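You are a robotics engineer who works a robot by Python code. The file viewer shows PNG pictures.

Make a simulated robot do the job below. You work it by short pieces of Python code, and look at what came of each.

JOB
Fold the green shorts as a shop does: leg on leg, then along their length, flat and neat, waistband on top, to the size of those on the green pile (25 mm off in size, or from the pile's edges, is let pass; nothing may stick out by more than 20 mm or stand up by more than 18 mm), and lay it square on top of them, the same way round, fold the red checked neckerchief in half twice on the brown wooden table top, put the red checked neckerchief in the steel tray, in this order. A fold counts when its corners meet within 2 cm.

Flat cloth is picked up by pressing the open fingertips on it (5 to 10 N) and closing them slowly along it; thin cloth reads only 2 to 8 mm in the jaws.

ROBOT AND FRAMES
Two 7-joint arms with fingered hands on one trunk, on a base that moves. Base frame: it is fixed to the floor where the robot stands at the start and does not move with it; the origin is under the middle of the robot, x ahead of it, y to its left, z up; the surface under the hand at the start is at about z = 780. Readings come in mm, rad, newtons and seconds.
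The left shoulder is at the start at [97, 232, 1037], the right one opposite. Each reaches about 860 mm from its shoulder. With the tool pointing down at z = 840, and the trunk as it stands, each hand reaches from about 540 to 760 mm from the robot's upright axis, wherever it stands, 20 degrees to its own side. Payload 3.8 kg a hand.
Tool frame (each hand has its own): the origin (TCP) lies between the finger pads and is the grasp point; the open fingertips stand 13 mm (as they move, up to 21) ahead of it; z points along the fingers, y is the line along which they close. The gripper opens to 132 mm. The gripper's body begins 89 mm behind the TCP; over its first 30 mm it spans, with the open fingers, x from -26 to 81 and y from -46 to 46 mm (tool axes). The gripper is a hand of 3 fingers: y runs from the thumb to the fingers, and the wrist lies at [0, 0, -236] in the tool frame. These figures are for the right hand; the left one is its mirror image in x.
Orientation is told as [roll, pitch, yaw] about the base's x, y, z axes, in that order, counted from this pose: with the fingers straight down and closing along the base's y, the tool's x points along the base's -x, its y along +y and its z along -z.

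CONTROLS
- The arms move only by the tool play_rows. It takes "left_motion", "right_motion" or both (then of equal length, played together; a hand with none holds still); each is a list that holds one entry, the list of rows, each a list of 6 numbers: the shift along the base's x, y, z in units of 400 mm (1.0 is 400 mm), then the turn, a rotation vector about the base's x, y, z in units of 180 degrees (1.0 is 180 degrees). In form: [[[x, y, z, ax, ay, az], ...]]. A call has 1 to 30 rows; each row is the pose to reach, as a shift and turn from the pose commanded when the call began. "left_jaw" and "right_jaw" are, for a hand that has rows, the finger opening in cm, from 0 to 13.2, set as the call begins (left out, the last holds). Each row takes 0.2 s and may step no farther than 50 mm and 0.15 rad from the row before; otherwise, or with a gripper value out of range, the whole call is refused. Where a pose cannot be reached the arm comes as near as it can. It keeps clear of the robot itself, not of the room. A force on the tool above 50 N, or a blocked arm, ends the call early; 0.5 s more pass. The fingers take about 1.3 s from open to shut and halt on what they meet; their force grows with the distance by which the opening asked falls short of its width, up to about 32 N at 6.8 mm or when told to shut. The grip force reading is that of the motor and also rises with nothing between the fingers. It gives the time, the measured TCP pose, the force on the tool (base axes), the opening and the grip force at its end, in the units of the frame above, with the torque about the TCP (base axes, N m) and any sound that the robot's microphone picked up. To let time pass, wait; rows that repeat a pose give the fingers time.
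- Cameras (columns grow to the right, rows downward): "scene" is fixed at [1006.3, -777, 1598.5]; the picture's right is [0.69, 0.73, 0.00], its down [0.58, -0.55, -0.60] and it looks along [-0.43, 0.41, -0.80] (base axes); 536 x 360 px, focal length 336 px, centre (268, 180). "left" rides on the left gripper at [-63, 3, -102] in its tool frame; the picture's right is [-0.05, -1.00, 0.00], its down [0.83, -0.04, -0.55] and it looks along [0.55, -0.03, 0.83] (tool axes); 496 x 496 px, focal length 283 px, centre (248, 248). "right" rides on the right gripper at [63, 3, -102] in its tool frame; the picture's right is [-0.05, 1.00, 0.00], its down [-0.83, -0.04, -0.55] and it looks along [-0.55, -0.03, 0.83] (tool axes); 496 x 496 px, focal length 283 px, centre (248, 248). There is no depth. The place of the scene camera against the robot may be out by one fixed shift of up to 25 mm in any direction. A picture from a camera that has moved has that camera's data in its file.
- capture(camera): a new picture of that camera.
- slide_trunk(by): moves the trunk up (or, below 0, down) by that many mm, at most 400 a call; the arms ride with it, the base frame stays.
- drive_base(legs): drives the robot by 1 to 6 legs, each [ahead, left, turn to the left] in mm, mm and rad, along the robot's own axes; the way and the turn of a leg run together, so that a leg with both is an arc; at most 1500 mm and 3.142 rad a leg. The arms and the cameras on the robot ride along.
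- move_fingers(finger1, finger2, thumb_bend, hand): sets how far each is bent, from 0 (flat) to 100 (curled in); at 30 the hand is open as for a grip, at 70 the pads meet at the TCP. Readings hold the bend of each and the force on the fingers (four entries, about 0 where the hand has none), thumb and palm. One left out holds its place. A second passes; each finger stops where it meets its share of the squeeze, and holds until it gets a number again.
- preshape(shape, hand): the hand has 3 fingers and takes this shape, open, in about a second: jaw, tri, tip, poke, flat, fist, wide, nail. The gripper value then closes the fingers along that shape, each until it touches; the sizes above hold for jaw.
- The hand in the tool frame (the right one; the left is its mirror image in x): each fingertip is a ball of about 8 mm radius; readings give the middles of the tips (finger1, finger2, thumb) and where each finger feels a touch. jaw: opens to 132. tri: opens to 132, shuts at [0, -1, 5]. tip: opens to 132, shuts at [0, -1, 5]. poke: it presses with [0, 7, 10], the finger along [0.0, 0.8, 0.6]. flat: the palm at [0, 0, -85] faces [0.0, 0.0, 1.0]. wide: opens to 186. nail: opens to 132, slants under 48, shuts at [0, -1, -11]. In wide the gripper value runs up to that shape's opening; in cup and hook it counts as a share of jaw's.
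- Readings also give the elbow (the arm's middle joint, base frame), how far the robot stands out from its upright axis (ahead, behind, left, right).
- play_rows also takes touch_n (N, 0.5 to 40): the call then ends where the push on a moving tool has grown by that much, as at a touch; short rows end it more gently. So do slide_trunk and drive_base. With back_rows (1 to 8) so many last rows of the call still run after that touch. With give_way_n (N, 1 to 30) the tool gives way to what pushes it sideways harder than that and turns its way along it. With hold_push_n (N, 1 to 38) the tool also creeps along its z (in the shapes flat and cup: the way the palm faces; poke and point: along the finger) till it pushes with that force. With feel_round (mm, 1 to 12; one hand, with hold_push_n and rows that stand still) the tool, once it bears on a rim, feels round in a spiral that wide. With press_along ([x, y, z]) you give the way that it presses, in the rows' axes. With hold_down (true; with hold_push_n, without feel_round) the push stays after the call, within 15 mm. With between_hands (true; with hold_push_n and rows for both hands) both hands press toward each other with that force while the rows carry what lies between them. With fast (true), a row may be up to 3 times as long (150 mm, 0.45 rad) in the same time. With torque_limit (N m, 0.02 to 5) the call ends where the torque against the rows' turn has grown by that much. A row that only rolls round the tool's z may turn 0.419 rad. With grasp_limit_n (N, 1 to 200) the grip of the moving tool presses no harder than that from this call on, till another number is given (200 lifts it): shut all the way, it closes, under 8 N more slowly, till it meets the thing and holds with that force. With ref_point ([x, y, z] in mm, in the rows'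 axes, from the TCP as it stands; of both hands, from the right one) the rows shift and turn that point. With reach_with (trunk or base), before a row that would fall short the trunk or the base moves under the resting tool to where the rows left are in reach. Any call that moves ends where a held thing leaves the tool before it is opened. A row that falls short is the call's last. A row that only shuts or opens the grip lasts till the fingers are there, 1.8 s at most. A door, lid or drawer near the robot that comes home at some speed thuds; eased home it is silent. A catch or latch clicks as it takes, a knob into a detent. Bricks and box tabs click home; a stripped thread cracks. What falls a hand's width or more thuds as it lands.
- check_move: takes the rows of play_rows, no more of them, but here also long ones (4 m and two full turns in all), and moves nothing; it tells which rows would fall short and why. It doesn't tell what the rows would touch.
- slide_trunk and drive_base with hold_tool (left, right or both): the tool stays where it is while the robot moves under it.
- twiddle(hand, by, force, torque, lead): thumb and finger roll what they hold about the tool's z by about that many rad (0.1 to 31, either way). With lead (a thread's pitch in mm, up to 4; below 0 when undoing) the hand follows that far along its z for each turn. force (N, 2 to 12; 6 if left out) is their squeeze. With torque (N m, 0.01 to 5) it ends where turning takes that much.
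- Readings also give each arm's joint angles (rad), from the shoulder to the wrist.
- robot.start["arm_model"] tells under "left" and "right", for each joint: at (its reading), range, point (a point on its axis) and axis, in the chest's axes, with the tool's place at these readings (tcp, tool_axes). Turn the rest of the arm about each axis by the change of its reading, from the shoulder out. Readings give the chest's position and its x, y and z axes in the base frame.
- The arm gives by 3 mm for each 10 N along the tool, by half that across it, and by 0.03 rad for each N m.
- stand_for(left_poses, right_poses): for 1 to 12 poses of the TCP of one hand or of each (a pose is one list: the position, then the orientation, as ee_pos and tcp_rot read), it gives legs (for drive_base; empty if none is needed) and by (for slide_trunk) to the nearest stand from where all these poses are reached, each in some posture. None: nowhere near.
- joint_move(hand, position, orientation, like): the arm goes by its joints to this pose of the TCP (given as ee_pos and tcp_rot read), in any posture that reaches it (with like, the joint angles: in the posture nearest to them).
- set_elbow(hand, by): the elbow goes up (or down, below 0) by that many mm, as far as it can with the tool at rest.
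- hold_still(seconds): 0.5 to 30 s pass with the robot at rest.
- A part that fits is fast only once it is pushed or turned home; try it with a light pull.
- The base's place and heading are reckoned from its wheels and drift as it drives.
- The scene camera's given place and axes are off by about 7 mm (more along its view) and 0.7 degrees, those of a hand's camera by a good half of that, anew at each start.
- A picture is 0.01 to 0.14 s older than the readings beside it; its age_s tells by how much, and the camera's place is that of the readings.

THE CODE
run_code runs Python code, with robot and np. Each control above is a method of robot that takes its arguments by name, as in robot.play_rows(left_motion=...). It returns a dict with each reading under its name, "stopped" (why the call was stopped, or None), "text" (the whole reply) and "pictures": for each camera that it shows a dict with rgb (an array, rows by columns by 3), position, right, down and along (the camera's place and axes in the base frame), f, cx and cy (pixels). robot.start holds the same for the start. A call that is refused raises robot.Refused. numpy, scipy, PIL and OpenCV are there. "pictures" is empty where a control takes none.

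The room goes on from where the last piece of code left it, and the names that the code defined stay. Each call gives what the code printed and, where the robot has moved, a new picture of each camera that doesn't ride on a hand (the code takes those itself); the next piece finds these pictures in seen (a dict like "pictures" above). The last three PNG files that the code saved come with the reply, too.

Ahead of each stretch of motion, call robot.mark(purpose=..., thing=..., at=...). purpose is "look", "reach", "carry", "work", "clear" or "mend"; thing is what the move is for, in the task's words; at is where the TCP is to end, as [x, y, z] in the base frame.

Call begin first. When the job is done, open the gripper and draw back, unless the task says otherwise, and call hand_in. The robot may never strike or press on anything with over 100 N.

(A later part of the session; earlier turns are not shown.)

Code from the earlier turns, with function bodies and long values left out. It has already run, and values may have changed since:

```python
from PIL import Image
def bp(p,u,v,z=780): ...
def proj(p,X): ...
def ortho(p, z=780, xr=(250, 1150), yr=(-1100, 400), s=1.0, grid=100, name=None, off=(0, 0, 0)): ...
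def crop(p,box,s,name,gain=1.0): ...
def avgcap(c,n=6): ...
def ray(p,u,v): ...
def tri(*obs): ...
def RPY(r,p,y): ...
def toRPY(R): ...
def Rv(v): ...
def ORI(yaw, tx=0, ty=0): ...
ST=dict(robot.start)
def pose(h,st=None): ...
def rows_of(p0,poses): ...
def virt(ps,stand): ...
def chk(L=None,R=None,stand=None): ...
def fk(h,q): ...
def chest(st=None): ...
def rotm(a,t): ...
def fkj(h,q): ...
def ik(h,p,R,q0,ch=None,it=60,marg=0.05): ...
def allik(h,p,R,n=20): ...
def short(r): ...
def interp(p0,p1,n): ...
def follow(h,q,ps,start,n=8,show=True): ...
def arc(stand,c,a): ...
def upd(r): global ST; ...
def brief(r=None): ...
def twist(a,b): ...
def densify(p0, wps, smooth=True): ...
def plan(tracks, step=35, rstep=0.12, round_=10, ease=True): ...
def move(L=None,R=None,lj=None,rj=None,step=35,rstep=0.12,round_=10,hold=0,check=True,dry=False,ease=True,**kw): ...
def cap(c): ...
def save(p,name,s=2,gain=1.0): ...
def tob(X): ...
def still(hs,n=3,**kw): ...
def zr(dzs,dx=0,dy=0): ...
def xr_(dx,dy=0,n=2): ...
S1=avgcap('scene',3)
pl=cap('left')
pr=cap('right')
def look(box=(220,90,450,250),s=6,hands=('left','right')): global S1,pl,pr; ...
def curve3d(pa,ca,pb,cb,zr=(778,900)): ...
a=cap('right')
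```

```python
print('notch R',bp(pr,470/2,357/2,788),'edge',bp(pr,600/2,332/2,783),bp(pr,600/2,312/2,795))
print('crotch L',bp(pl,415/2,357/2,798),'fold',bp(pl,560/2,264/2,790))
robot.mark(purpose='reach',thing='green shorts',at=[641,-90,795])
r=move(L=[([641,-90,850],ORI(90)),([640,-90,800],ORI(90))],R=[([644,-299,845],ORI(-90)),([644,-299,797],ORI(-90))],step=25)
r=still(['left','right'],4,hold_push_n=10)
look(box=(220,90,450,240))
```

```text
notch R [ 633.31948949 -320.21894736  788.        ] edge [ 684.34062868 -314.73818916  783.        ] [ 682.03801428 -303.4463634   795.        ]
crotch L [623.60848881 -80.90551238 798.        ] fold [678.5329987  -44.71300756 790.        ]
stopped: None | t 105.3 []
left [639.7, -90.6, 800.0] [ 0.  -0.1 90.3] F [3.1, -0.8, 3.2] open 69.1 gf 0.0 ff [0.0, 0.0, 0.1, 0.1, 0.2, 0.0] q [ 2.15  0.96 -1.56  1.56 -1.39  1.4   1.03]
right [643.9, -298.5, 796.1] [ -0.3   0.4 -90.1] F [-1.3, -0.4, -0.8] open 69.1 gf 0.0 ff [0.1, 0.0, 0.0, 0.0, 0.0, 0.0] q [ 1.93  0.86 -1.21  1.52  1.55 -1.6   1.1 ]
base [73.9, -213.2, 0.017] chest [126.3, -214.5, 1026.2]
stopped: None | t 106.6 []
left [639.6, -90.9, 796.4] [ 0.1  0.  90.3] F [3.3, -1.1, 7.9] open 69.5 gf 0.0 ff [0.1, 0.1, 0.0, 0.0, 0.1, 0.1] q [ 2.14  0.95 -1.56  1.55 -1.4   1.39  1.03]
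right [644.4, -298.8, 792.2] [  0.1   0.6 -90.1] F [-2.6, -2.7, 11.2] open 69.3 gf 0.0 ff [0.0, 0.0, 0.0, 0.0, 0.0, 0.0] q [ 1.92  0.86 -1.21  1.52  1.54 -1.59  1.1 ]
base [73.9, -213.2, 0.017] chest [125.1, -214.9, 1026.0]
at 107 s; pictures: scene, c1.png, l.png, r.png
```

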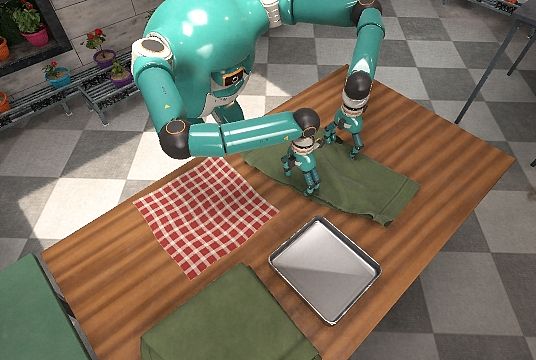

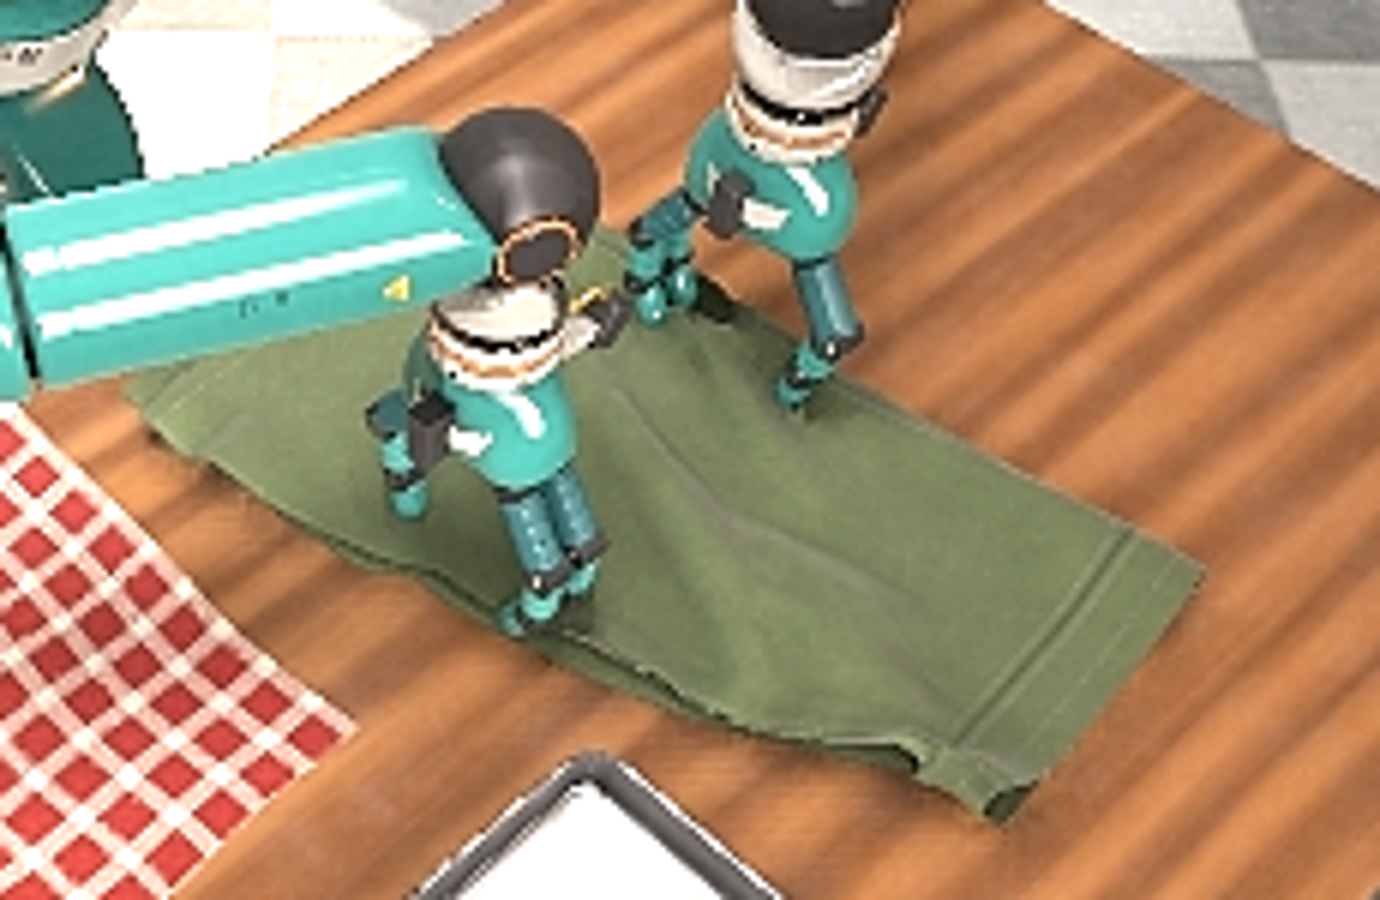

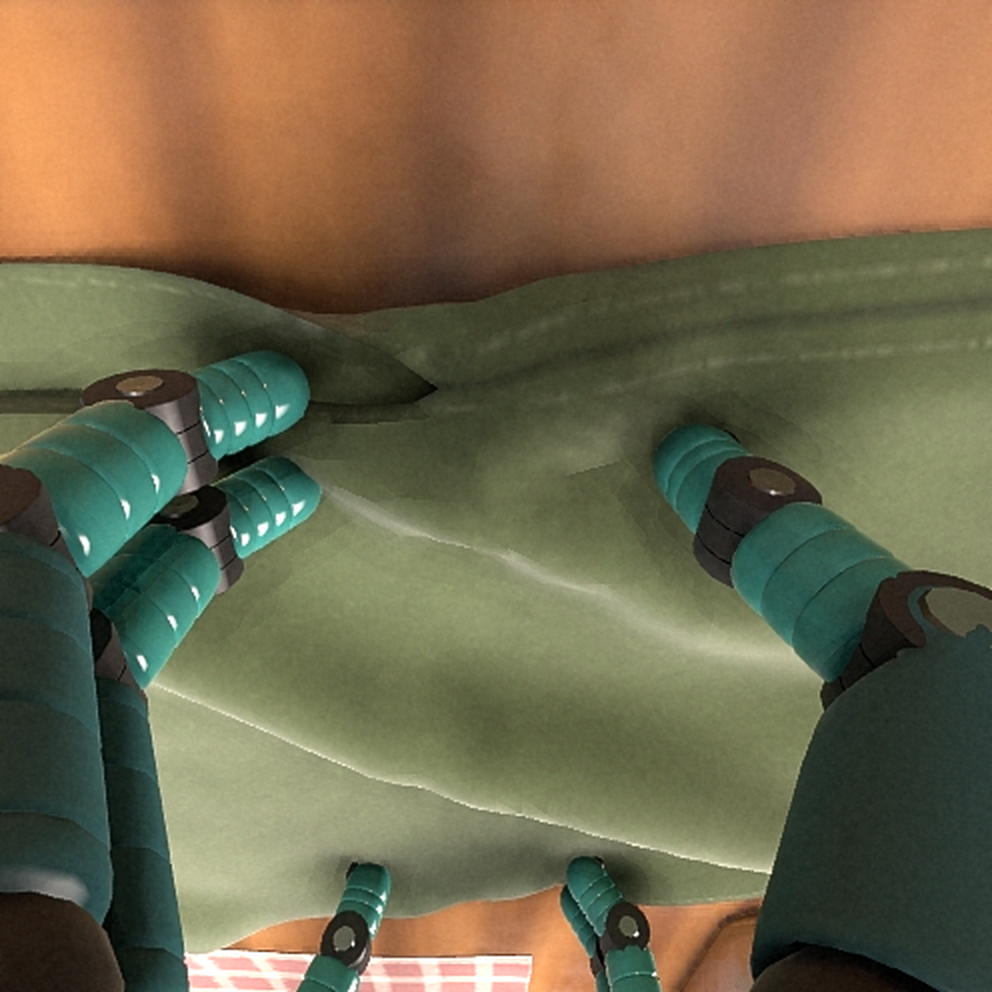

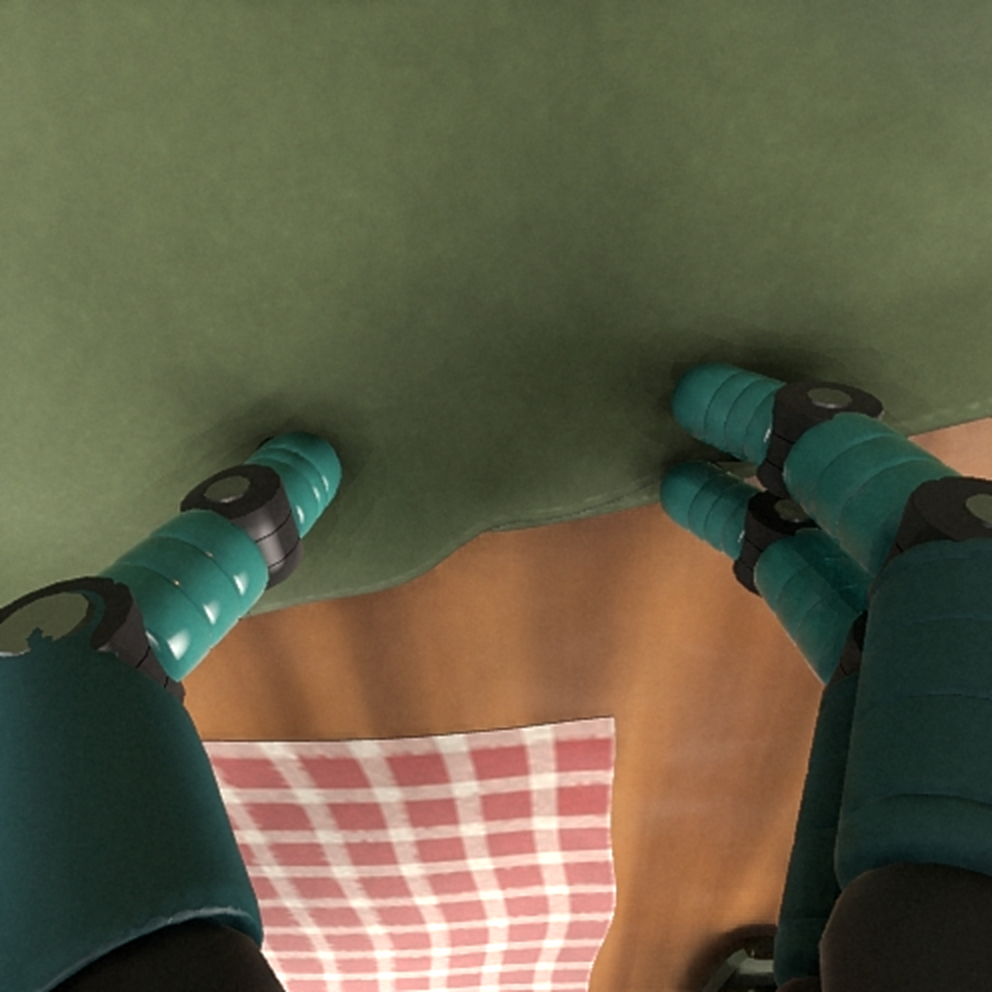

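```python
robot.mark(purpose='work',thing='green shorts',at=[644,-299,792])
ims=[]
for j in [5.5,4.1,2.7]:
    r=still(['left','right'],2,hold_push_n=10,left_jaw=j,right_jaw=j)
    ims.append(np.hstack([cap('left')['rgb'],cap('right')['rgb']]))
Image.fromarray(np.clip(np.vstack(ims)*1.4,0,255).astype('u1')).save('m.png')
S1=avgcap('scene',3); crop(S1,(220,90,450,240),6,'c1.png',1.4)
```

```text
stopped: None | t 107.5 []
left [639.1, -91.2, 795.9] [ 0.1  0.  90.2] F [2.6, -0.4, 9.4] open 60.3 gf 4.2 ff [0.0, 0.0, 0.1, 0.1, 0.1, 0.0] q [ 2.14  0.95 -1.56  1.55 -1.4   1.39  1.03]
right [644.3, -297.9, 792.4] [ -0.1   0.7 -90.1] F [-1.8, -0.8, 9.4] open 62.0 gf 11.3 ff [0.1, 0.0, 0.1, 0.1, 0.0, 0.0] q [ 1.92  0.86 -1.21  1.52  1.55 -1.6   1.1 ]
base [73.9, -213.2, 0.017] chest [125.1, -214.6, 1026.0]
stopped: None | t 108.5 []
left [638.9, -90.7, 794.2] [ 0.   0.1 90.2] F [2.3, -0.8, 7.3] open 19.4 gf 5.2 ff [0.0, 0.1, 0.0, 0.1, 0.0, 0.0] q [ 2.14  0.95 -1.56  1.56 -1.4   1.38  1.03]
right [645.2, -298.2, 789.8] [  0.2   0.6 -90.1] F [-0.2, -0.3, 8.6] open 22.7 gf 4.3 ff [0.0, 0.0, 0.0, 0.0, 0.0, 0.0] q [ 1.92  0.86 -1.21  1.52  1.54 -1.59  1.1 ]
base [73.9, -213.2, 0.017] chest [125.2, -214.7, 1026.0]
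stopped: None | t 110.0 []
left [639.5, -90.9, 796.0] [-0.2  0.2 90.2] F [3.0, -0.5, 10.6] open 29.3 gf 9.6 ff [0.0, 0.0, 0.0, 0.0, 0.1, 0.1] q [ 2.14  0.96 -1.56  1.56 -1.4   1.38  1.03]
right [645.2, -298.2, 793.0] [  0.    0.7 -90.1] F [0.1, -0.4, 12.5] open 27.9 gf 0.1 ff [0.0, 0.0, 0.0, 0.0, 0.0, 0.1] q [ 1.92  0.86 -1.21  1.52  1.54 -1.59  1.1 ]
base [74.0, -213.2, 0.017] chest [125.0, -214.7, 1026.0]
at 111 s; pictures: scene, m.png, c1.png
```

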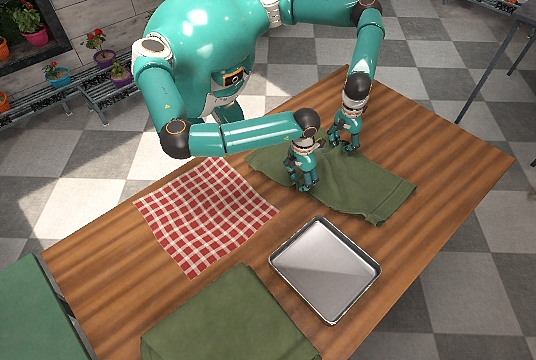

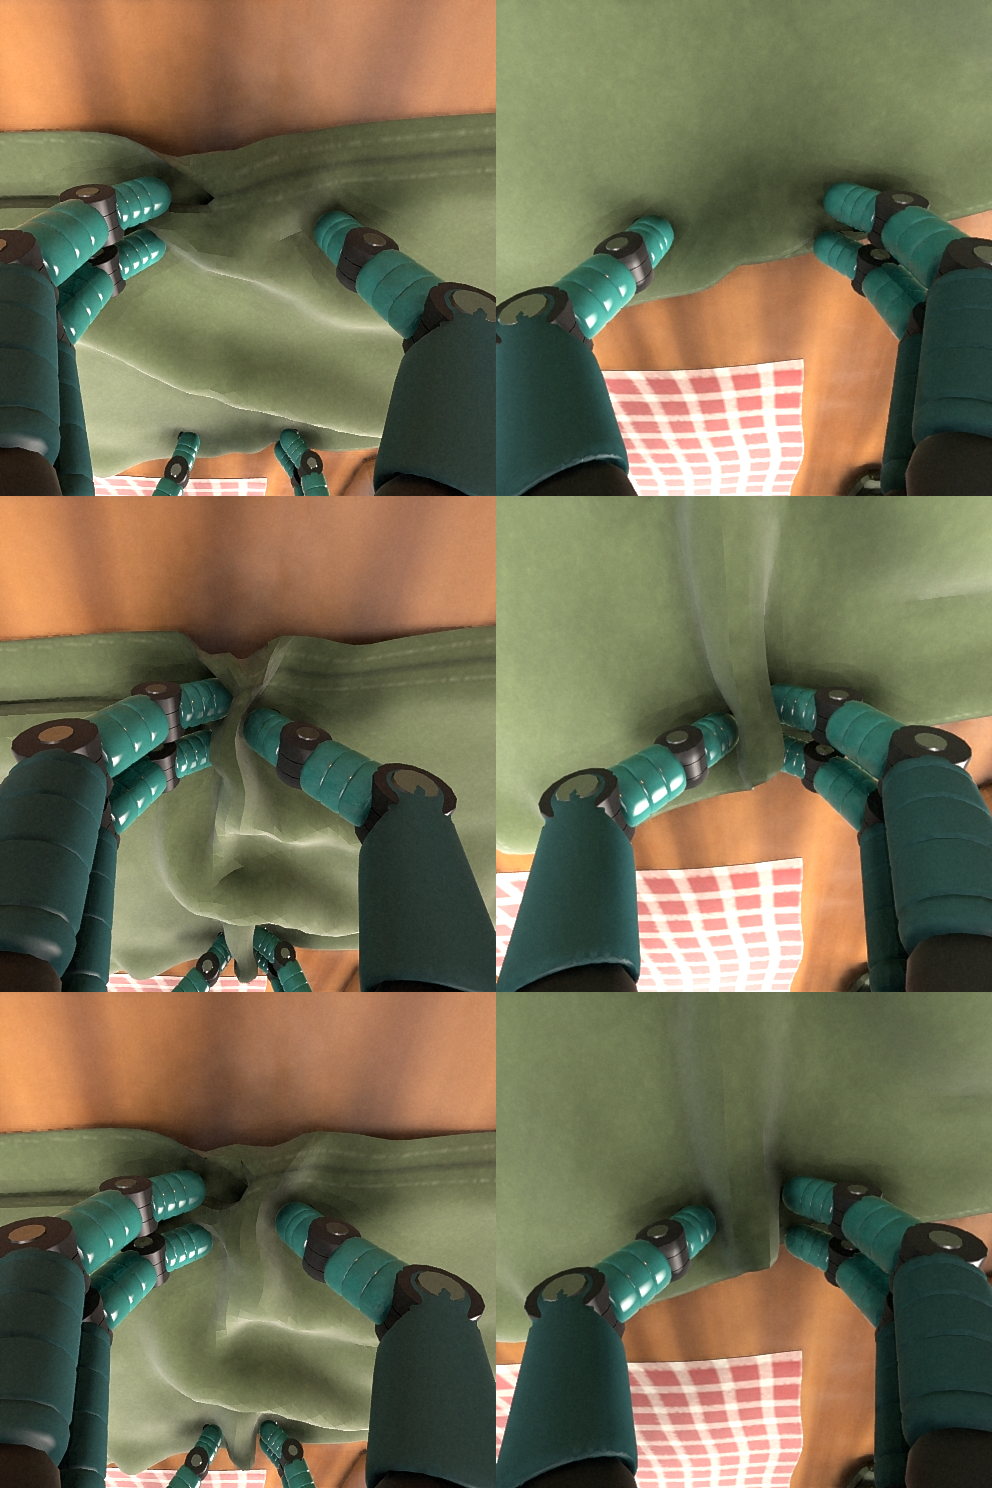

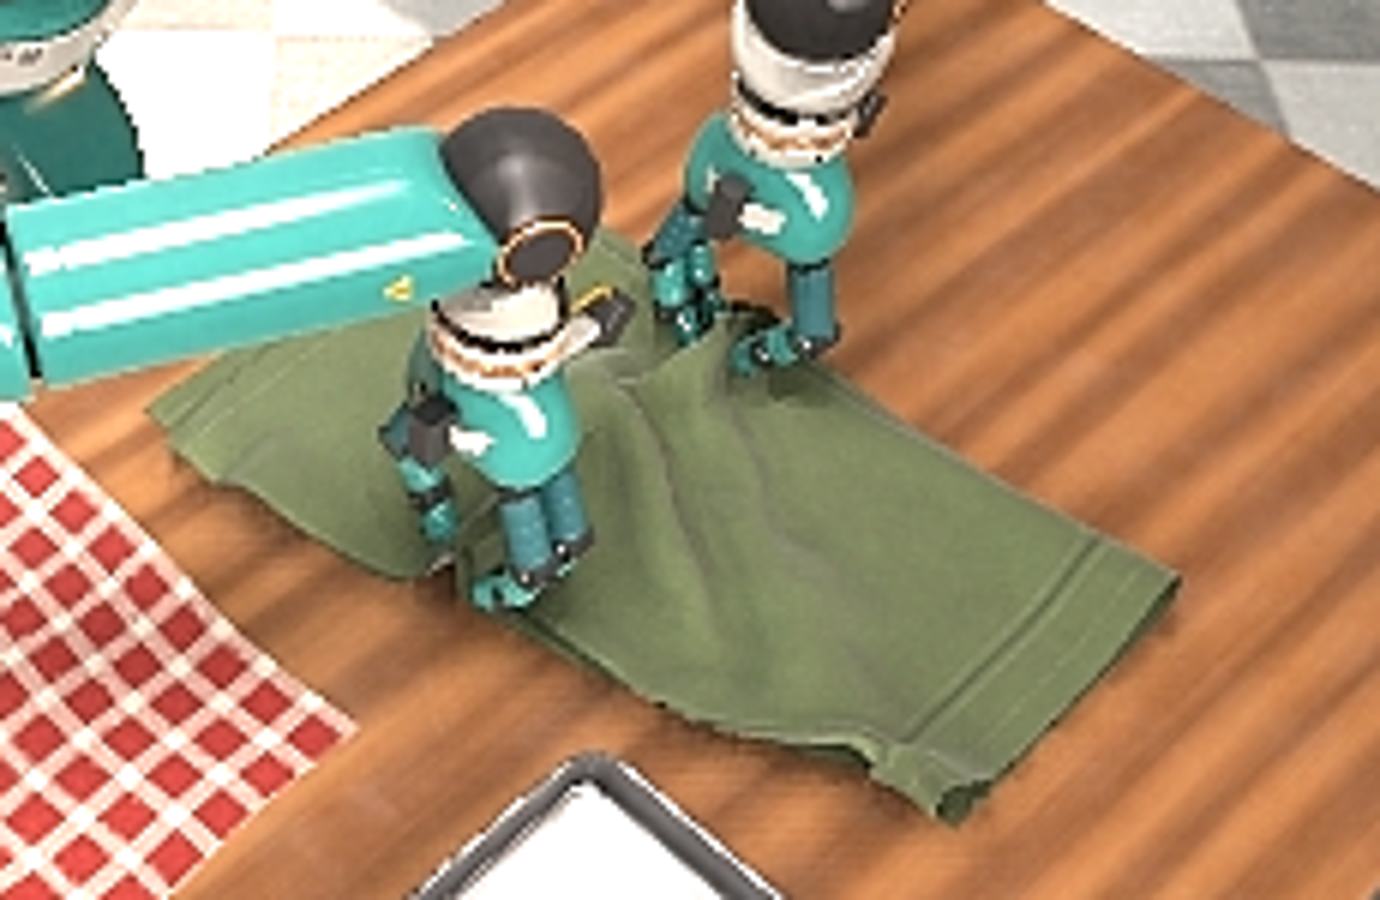

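```python
r=still(['left','right'],5,hold_push_n=10,left_jaw=0,right_jaw=0)
robot.mark(purpose='work',thing='green shorts',at=[644,-303,880])
r=move(L=[([640,-87,880],ORI(90))],R=[([644,-303,877],ORI(-90))],step=14)
look(box=(220,90,450,240))
```

```text
stopped: None | t 112.2 []
left [639.3, -90.5, 793.5] [-0.1  0.2 90.2] F [1.9, -1.1, 10.2] open 14.3 gf 31.8 ff [0.0, 0.0, 0.0, 0.1, 0.1, 0.1] q [ 2.14  0.95 -1.56  1.56 -1.4   1.38  1.03]
right [644.7, -297.7, 792.7] [  0.    0.7 -90.1] F [-1.2, 0.1, 7.9] open 6.6 gf 32.1 ff [0.0, 0.0, 0.0, 0.1, 0.1, 0.0] q [ 1.92  0.86 -1.21  1.52  1.54 -1.6   1.1 ]
base [73.9, -213.2, 0.017] chest [125.1, -214.7, 1025.9]
stopped: None | t 114.5 []
left [640.7, -87.8, 876.0] [ 0.1  0.2 90.2] F [2.9, -3.0, 2.2] open 13.4 gf 31.6 ff [0.0, 0.0, 0.0, 0.1, 0.0, 0.0] q [ 2.25  0.99 -1.49  1.52 -1.31  1.53  1.  ]
right [643.9, -303.7, 871.3] [ -0.1  -0.1 -90.1] F [-1.3, 1.9, -1.8] open 6.6 gf 32.2 ff [0.0, 0.1, 0.0, 0.0, 0.0, 0.0] q [ 2.04  0.89 -1.14  1.5   1.62 -1.74  1.1 ]
base [73.9, -213.2, 0.017] chest [126.7, -214.7, 1026.1]
at 114 s; pictures: scene, c1.png, l.png, r.png
```

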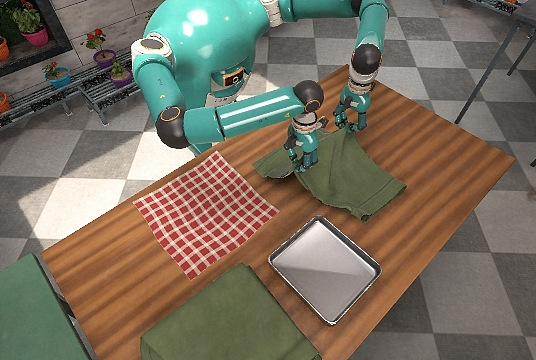

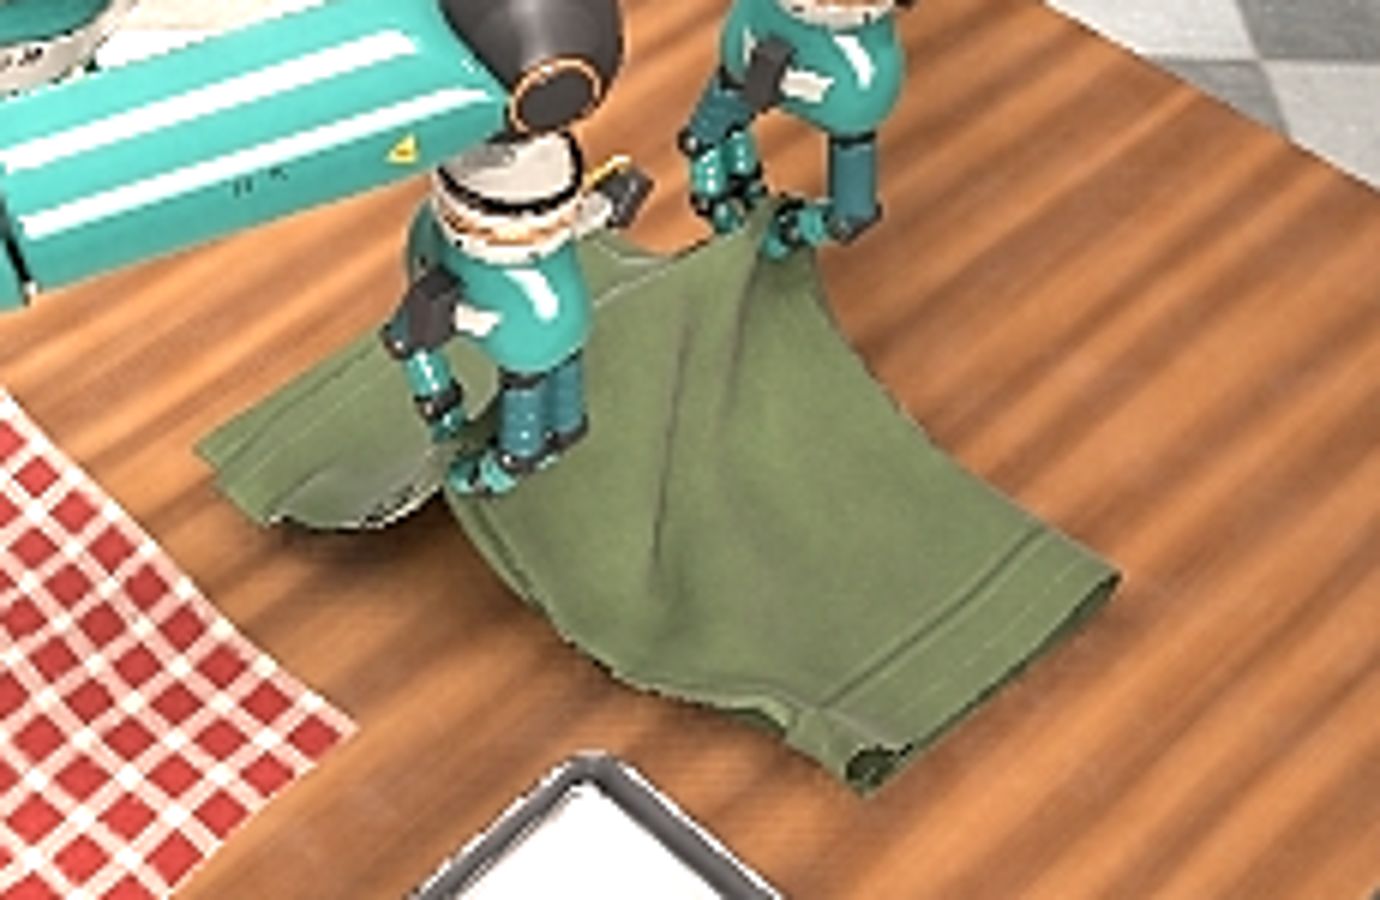

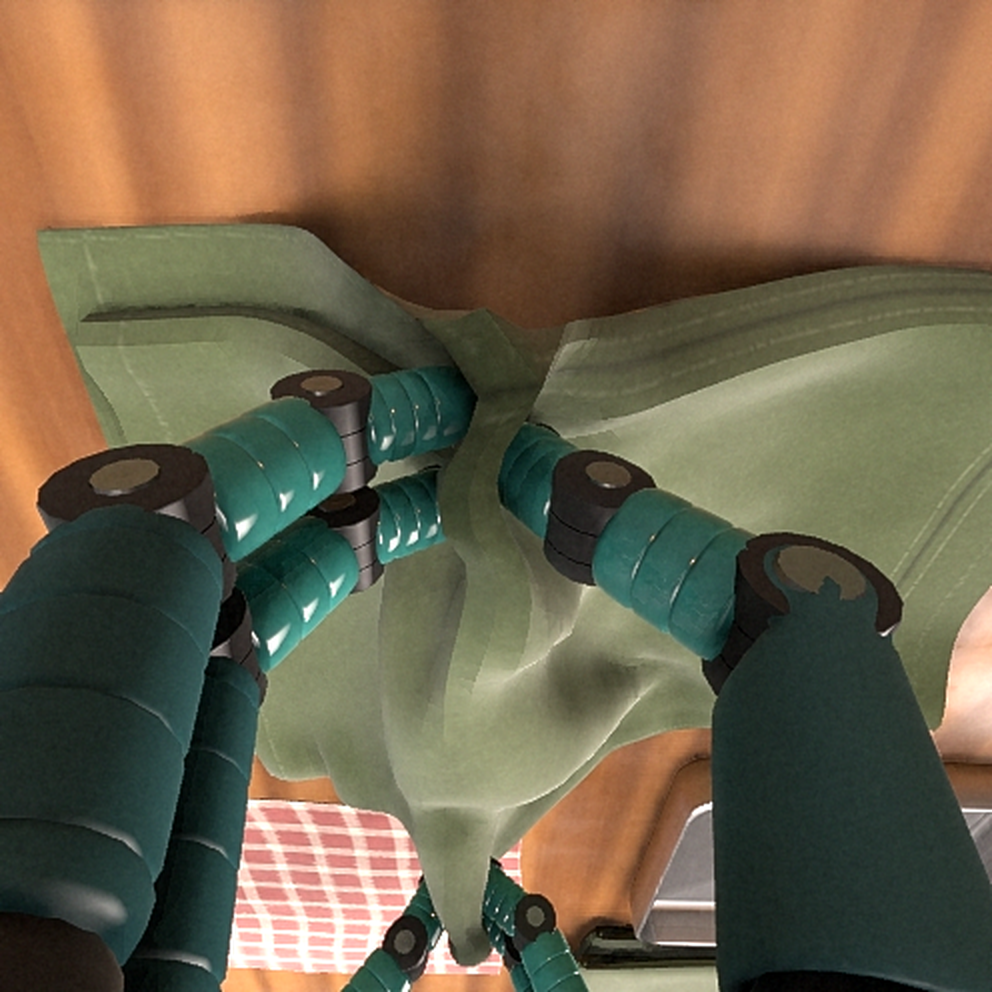

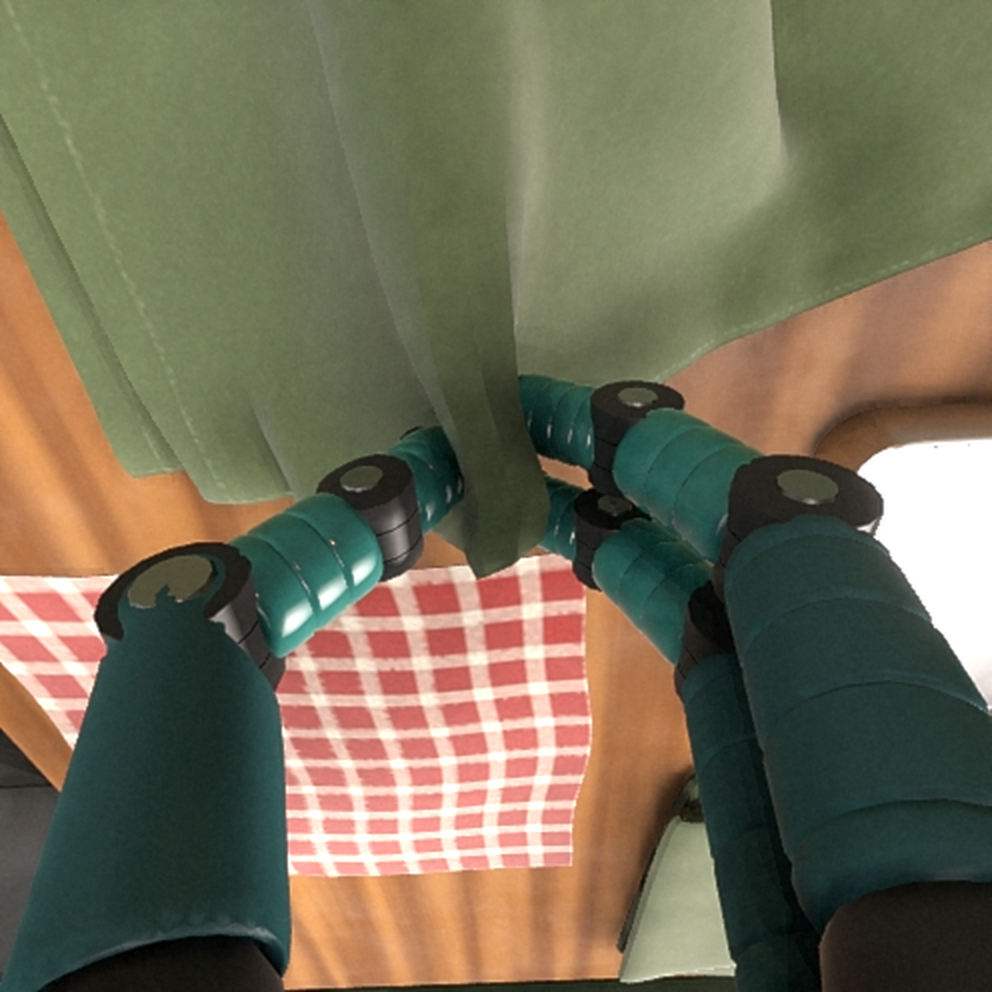

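```python
robot.mark(purpose='work',thing='green shorts',at=[668,-301,1080])
r=move(L=[([645,-88,980],ORI(90,0,-8)),([664,-88,1082],ORI(90,0,-28))],R=[([649,-301,978],ORI(-90,0,-8)),([668,-301,1080],ORI(-90,0,-28))],step=22)
look(box=(250,50,430,230))
```

```text
stopped: None | t 117.2 []
left [663.8, -87.0, 1082.2] [-27.9  -0.4  89.8] F [2.4, -1.0, 1.7] open 13.2 gf 32.5 ff [0.0, 0.0, 0.1, 0.0, 0.1, 0.0] q [ 2.59  1.09 -1.4   1.61 -1.48  1.6   1.06]
right [667.7, -301.2, 1080.0] [ 28.   -0.4 -89.7] F [-1.8, 1.8, -2.1] open 6.6 gf 31.9 ff [0.0, 0.0, 0.0, 0.0, 0.0, 0.0] q [ 2.42  0.98 -1.14  1.58  1.51 -1.77  1.13]
base [73.9, -213.2, 0.017] chest [126.6, -214.5, 1025.6]
at 118 s; pictures: scene, c1.png, l.png, r.png
```

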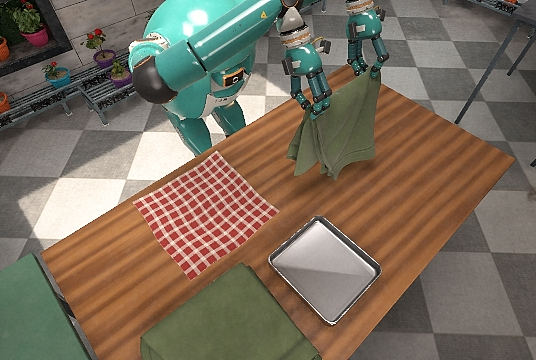

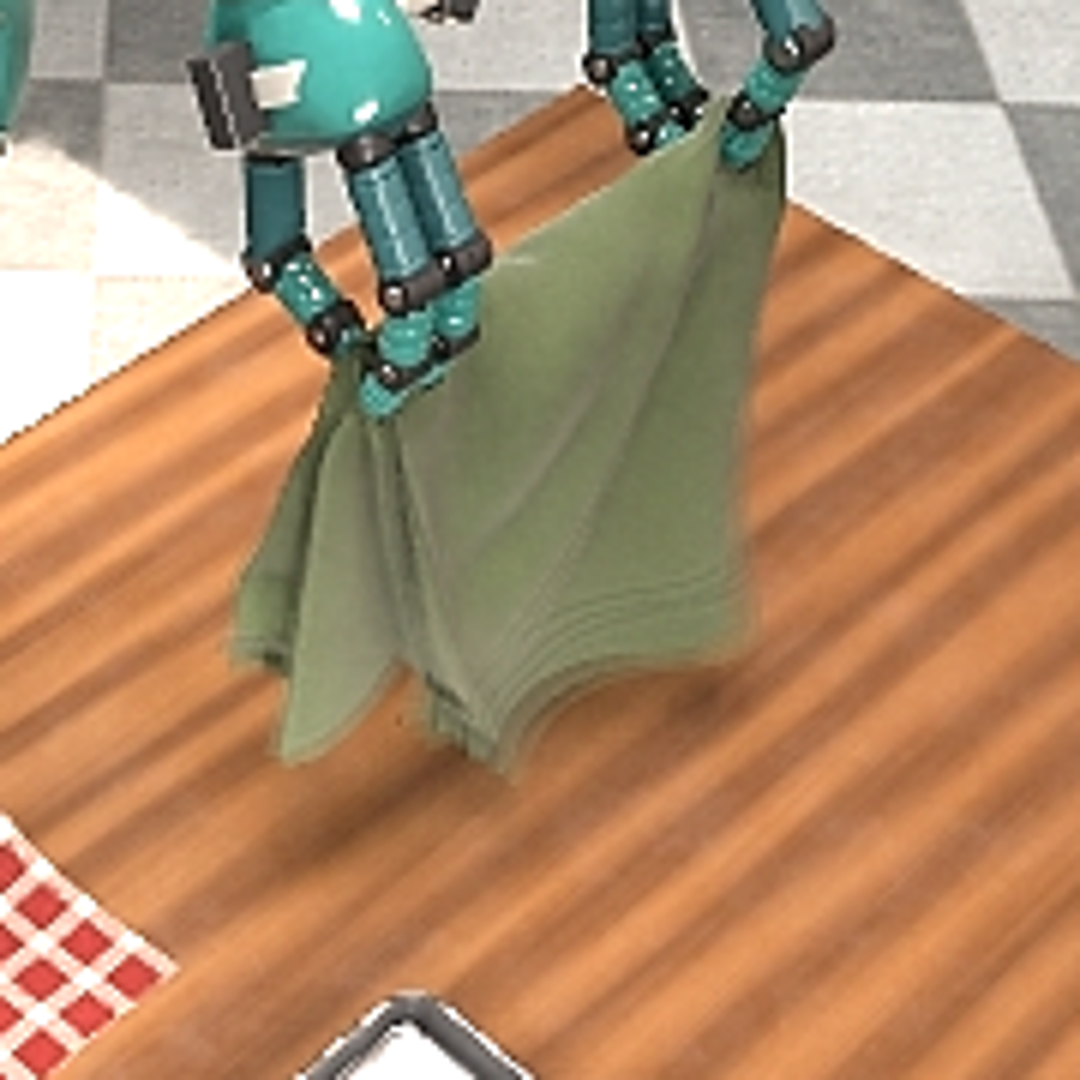

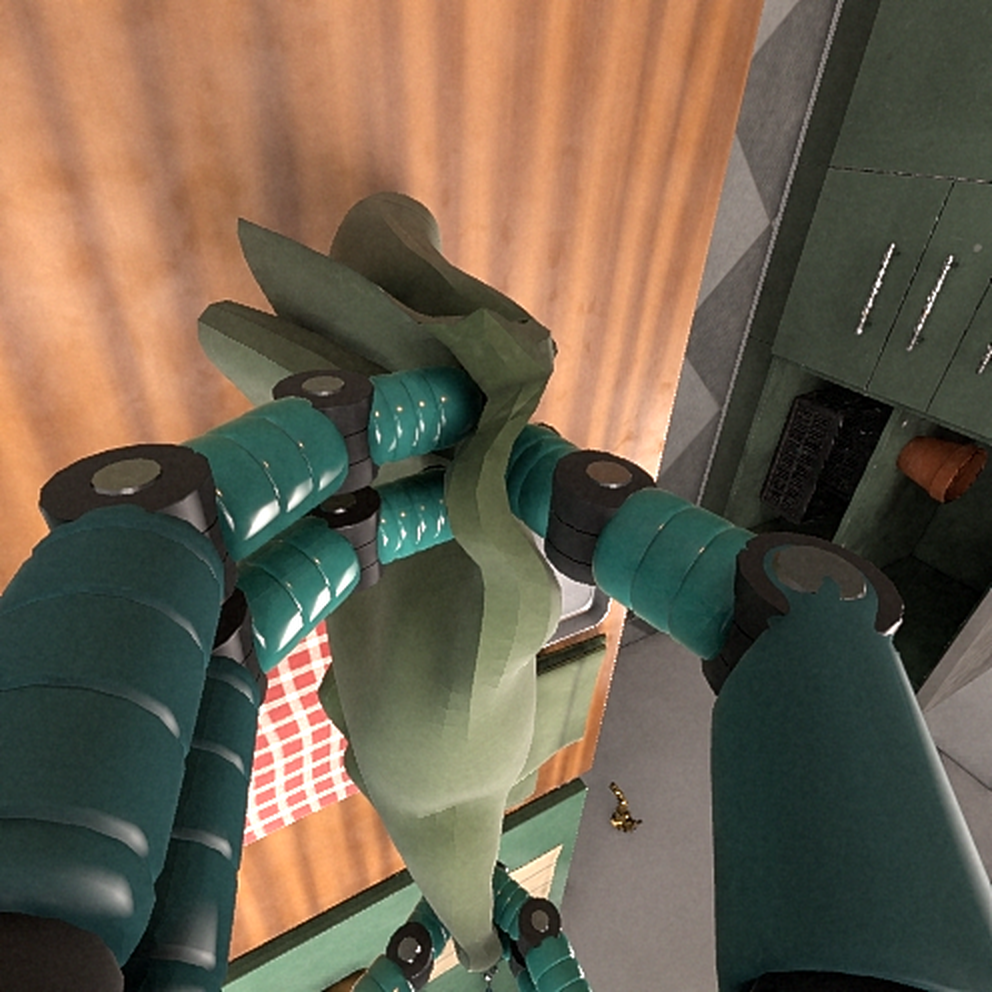

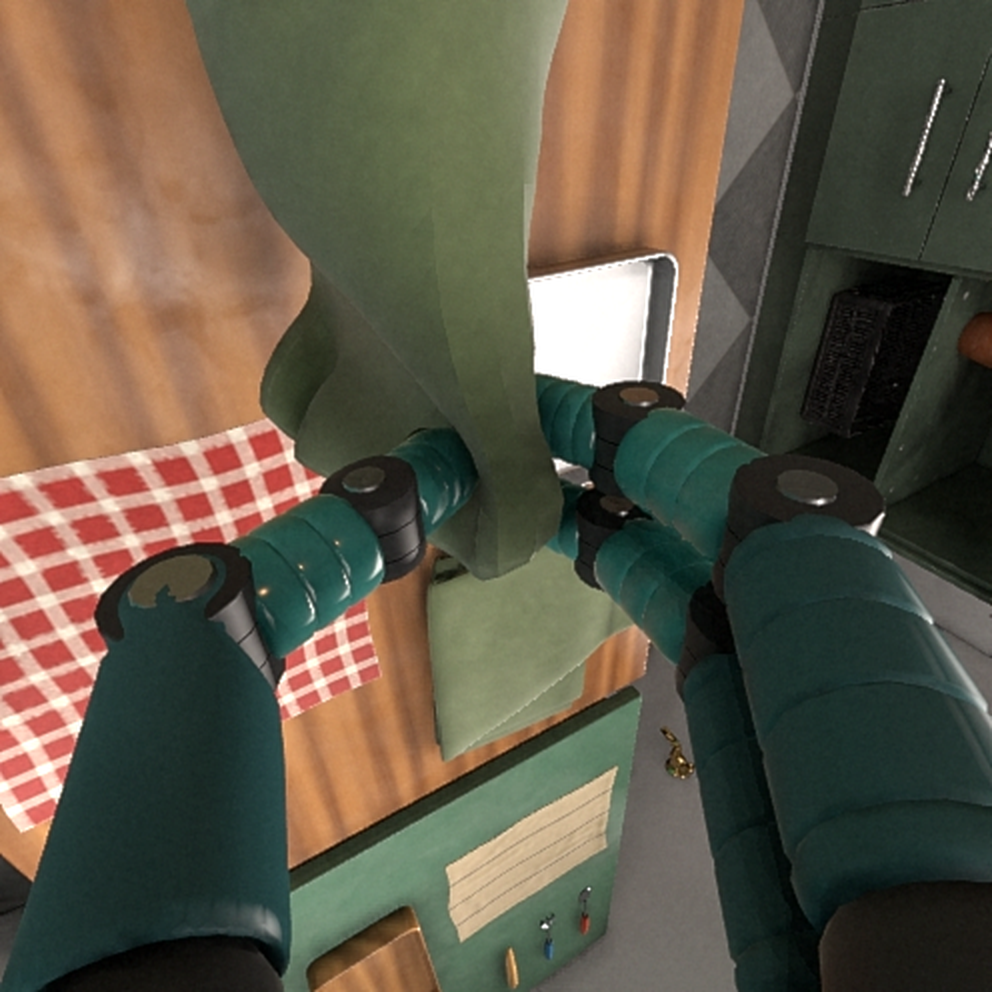

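```python
robot.mark(purpose='carry',thing='green shorts',at=[690,-835,1080])
b=ST['robot x, y, heading']
r=upd(robot.drive_base(legs=[twist(b,(98,-722,-0.02))])); brief(r)
look(box=(60,100,340,360),s=4)
```

```text
stopped: None | t 123.2 []
left [690.0, -595.6, 1081.7] [-27.9  -0.4  88.1] F [2.5, -1.0, 1.6] open 13.2 gf 31.9 ff [0.0, 0.1, 0.1, 0.0, 0.0, 0.0] q [ 2.58  1.09 -1.4   1.61 -1.48  1.6   1.06]
right [687.3, -809.7, 1079.7] [ 27.9  -0.4 -91.5] F [-2.1, 1.8, -1.8] open 6.6 gf 32.0 ff [0.0, 0.1, 0.0, 0.1, 0.1, 0.0] q [ 2.42  0.98 -1.14  1.58  1.51 -1.77  1.13]
base [99.7, -704.7, -0.015] chest [149.2, -706.3, 1025.7]
at 124 s; pictures: scene, c1.png, l.png, r.png
```

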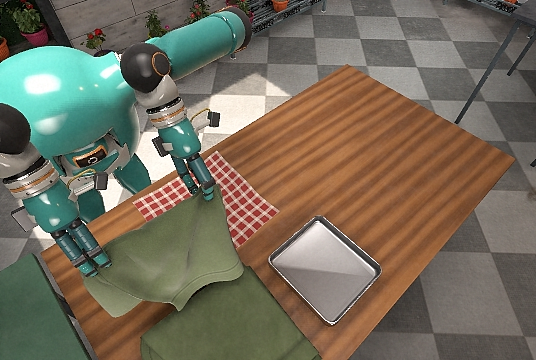

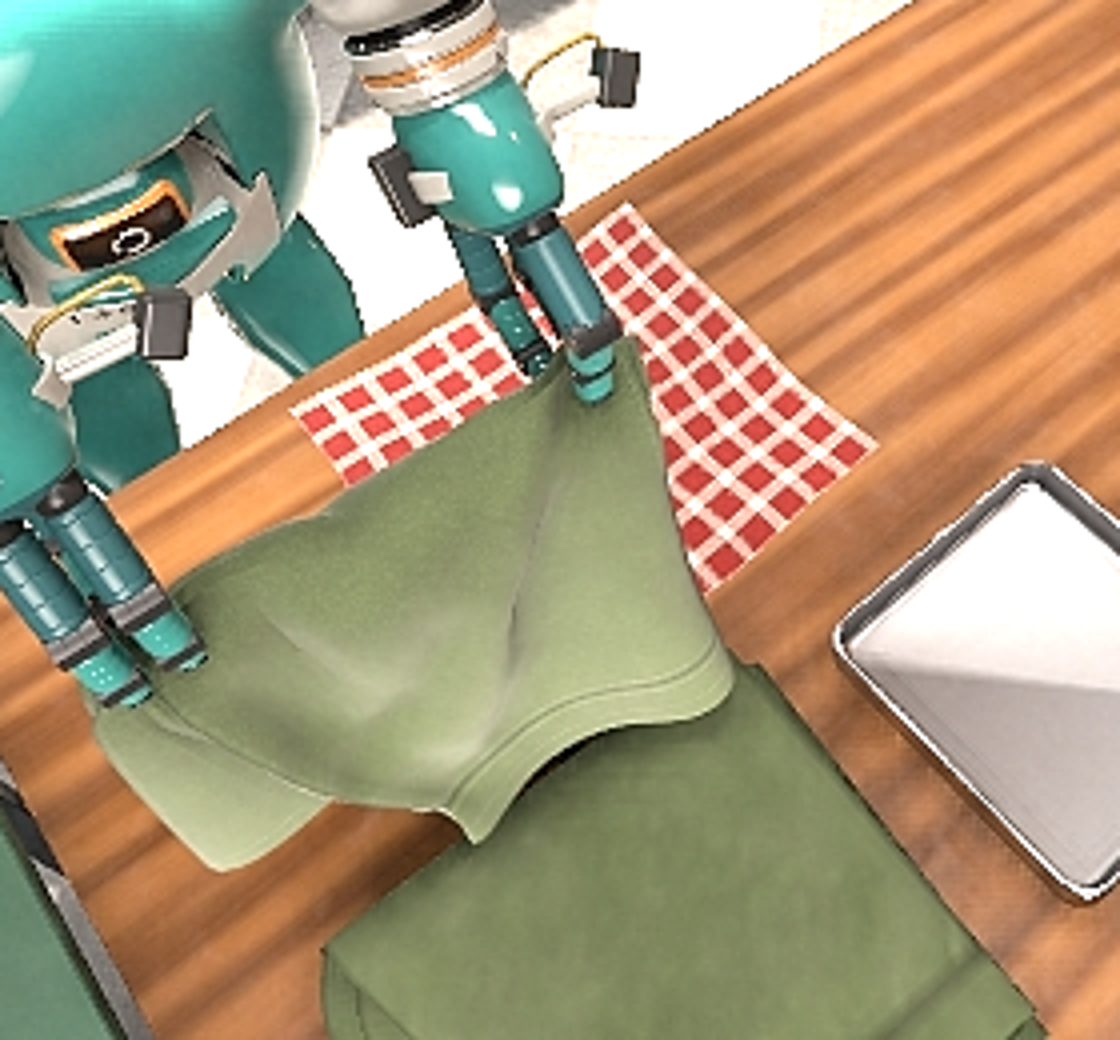

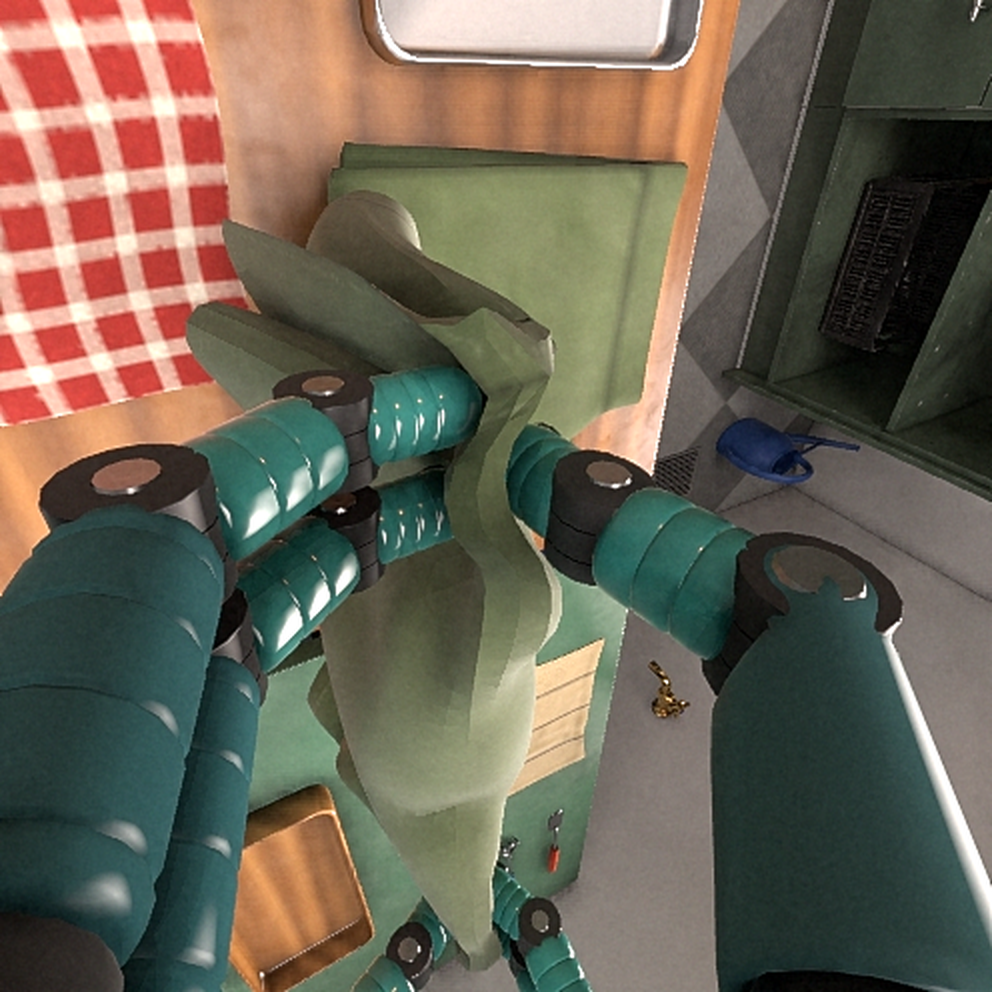

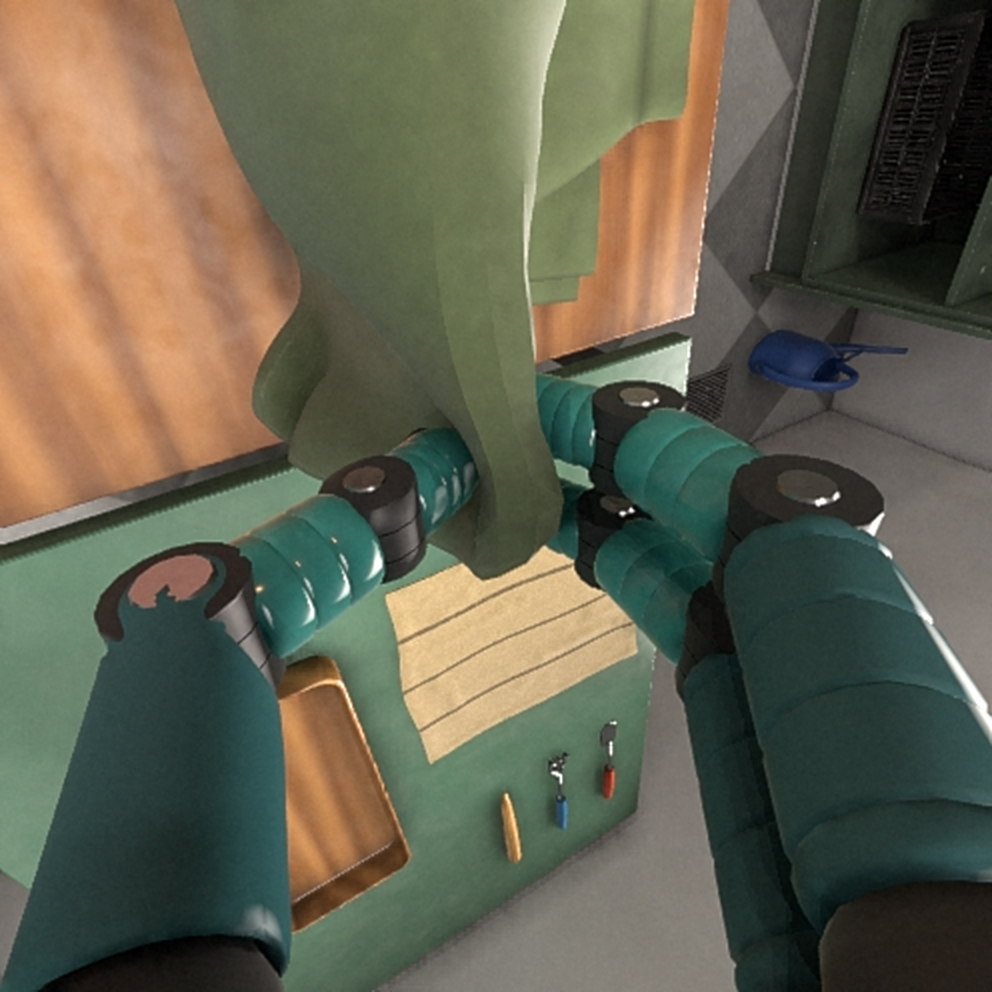

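```python
def orth2(p,z,xr,yr,s,name,gain=1.4,grid=50):
    im=ortho(p,z=z,xr=xr,yr=yr,s=s,grid=grid); Image.fromarray(np.clip(np.array(im)*gain,0,255).astype('u1')).save(name)
orth2(pl,802,(640,1060),(-1000,-500),2.2,'o1.png',1.5)
orth2(pr,798,(640,1060),(-1000,-500),2.2,'o2.png',1.3)
print('waist center bottom',tri((S1,60+730/4,100+695/4),(pl,176,96)))
print('hem outer',tri((S1,60+222/4,100+868/4),(pr,150,233)))
for xx in [1000,1020,1040]:
    move(L=[([850,-612,1095],ORI(90,0,-55)),([xx,-622,1075],ORI(90,0,-85)),([xx-10,-622,985],ORI(90,0,-88)),([750,-620,835],ORI(90,0,-60))],
     R=[([846,-826,1093],ORI(-90,0,-55)),([xx-8,-836,1073],ORI(-90,0,-85)),([xx-18,-836,983],ORI(-90,0,-88)),([742,-834,833],ORI(-90,0,-60))],step=45,dry=True)
```

```text
waist center bottom (array([ 739.9, -591. ,  779.5]), [17.9, 17.9])
hem outer (array([ 665.8, -878.2,  910. ]), [7.1, 7.1])
CHECK 18 rows: every row is in reach
CHECK 19 rows: every row is in reach
CHECK 19 rows: every row is in reach
at 124 s; pictures: scene, o1.png, o2.png
```

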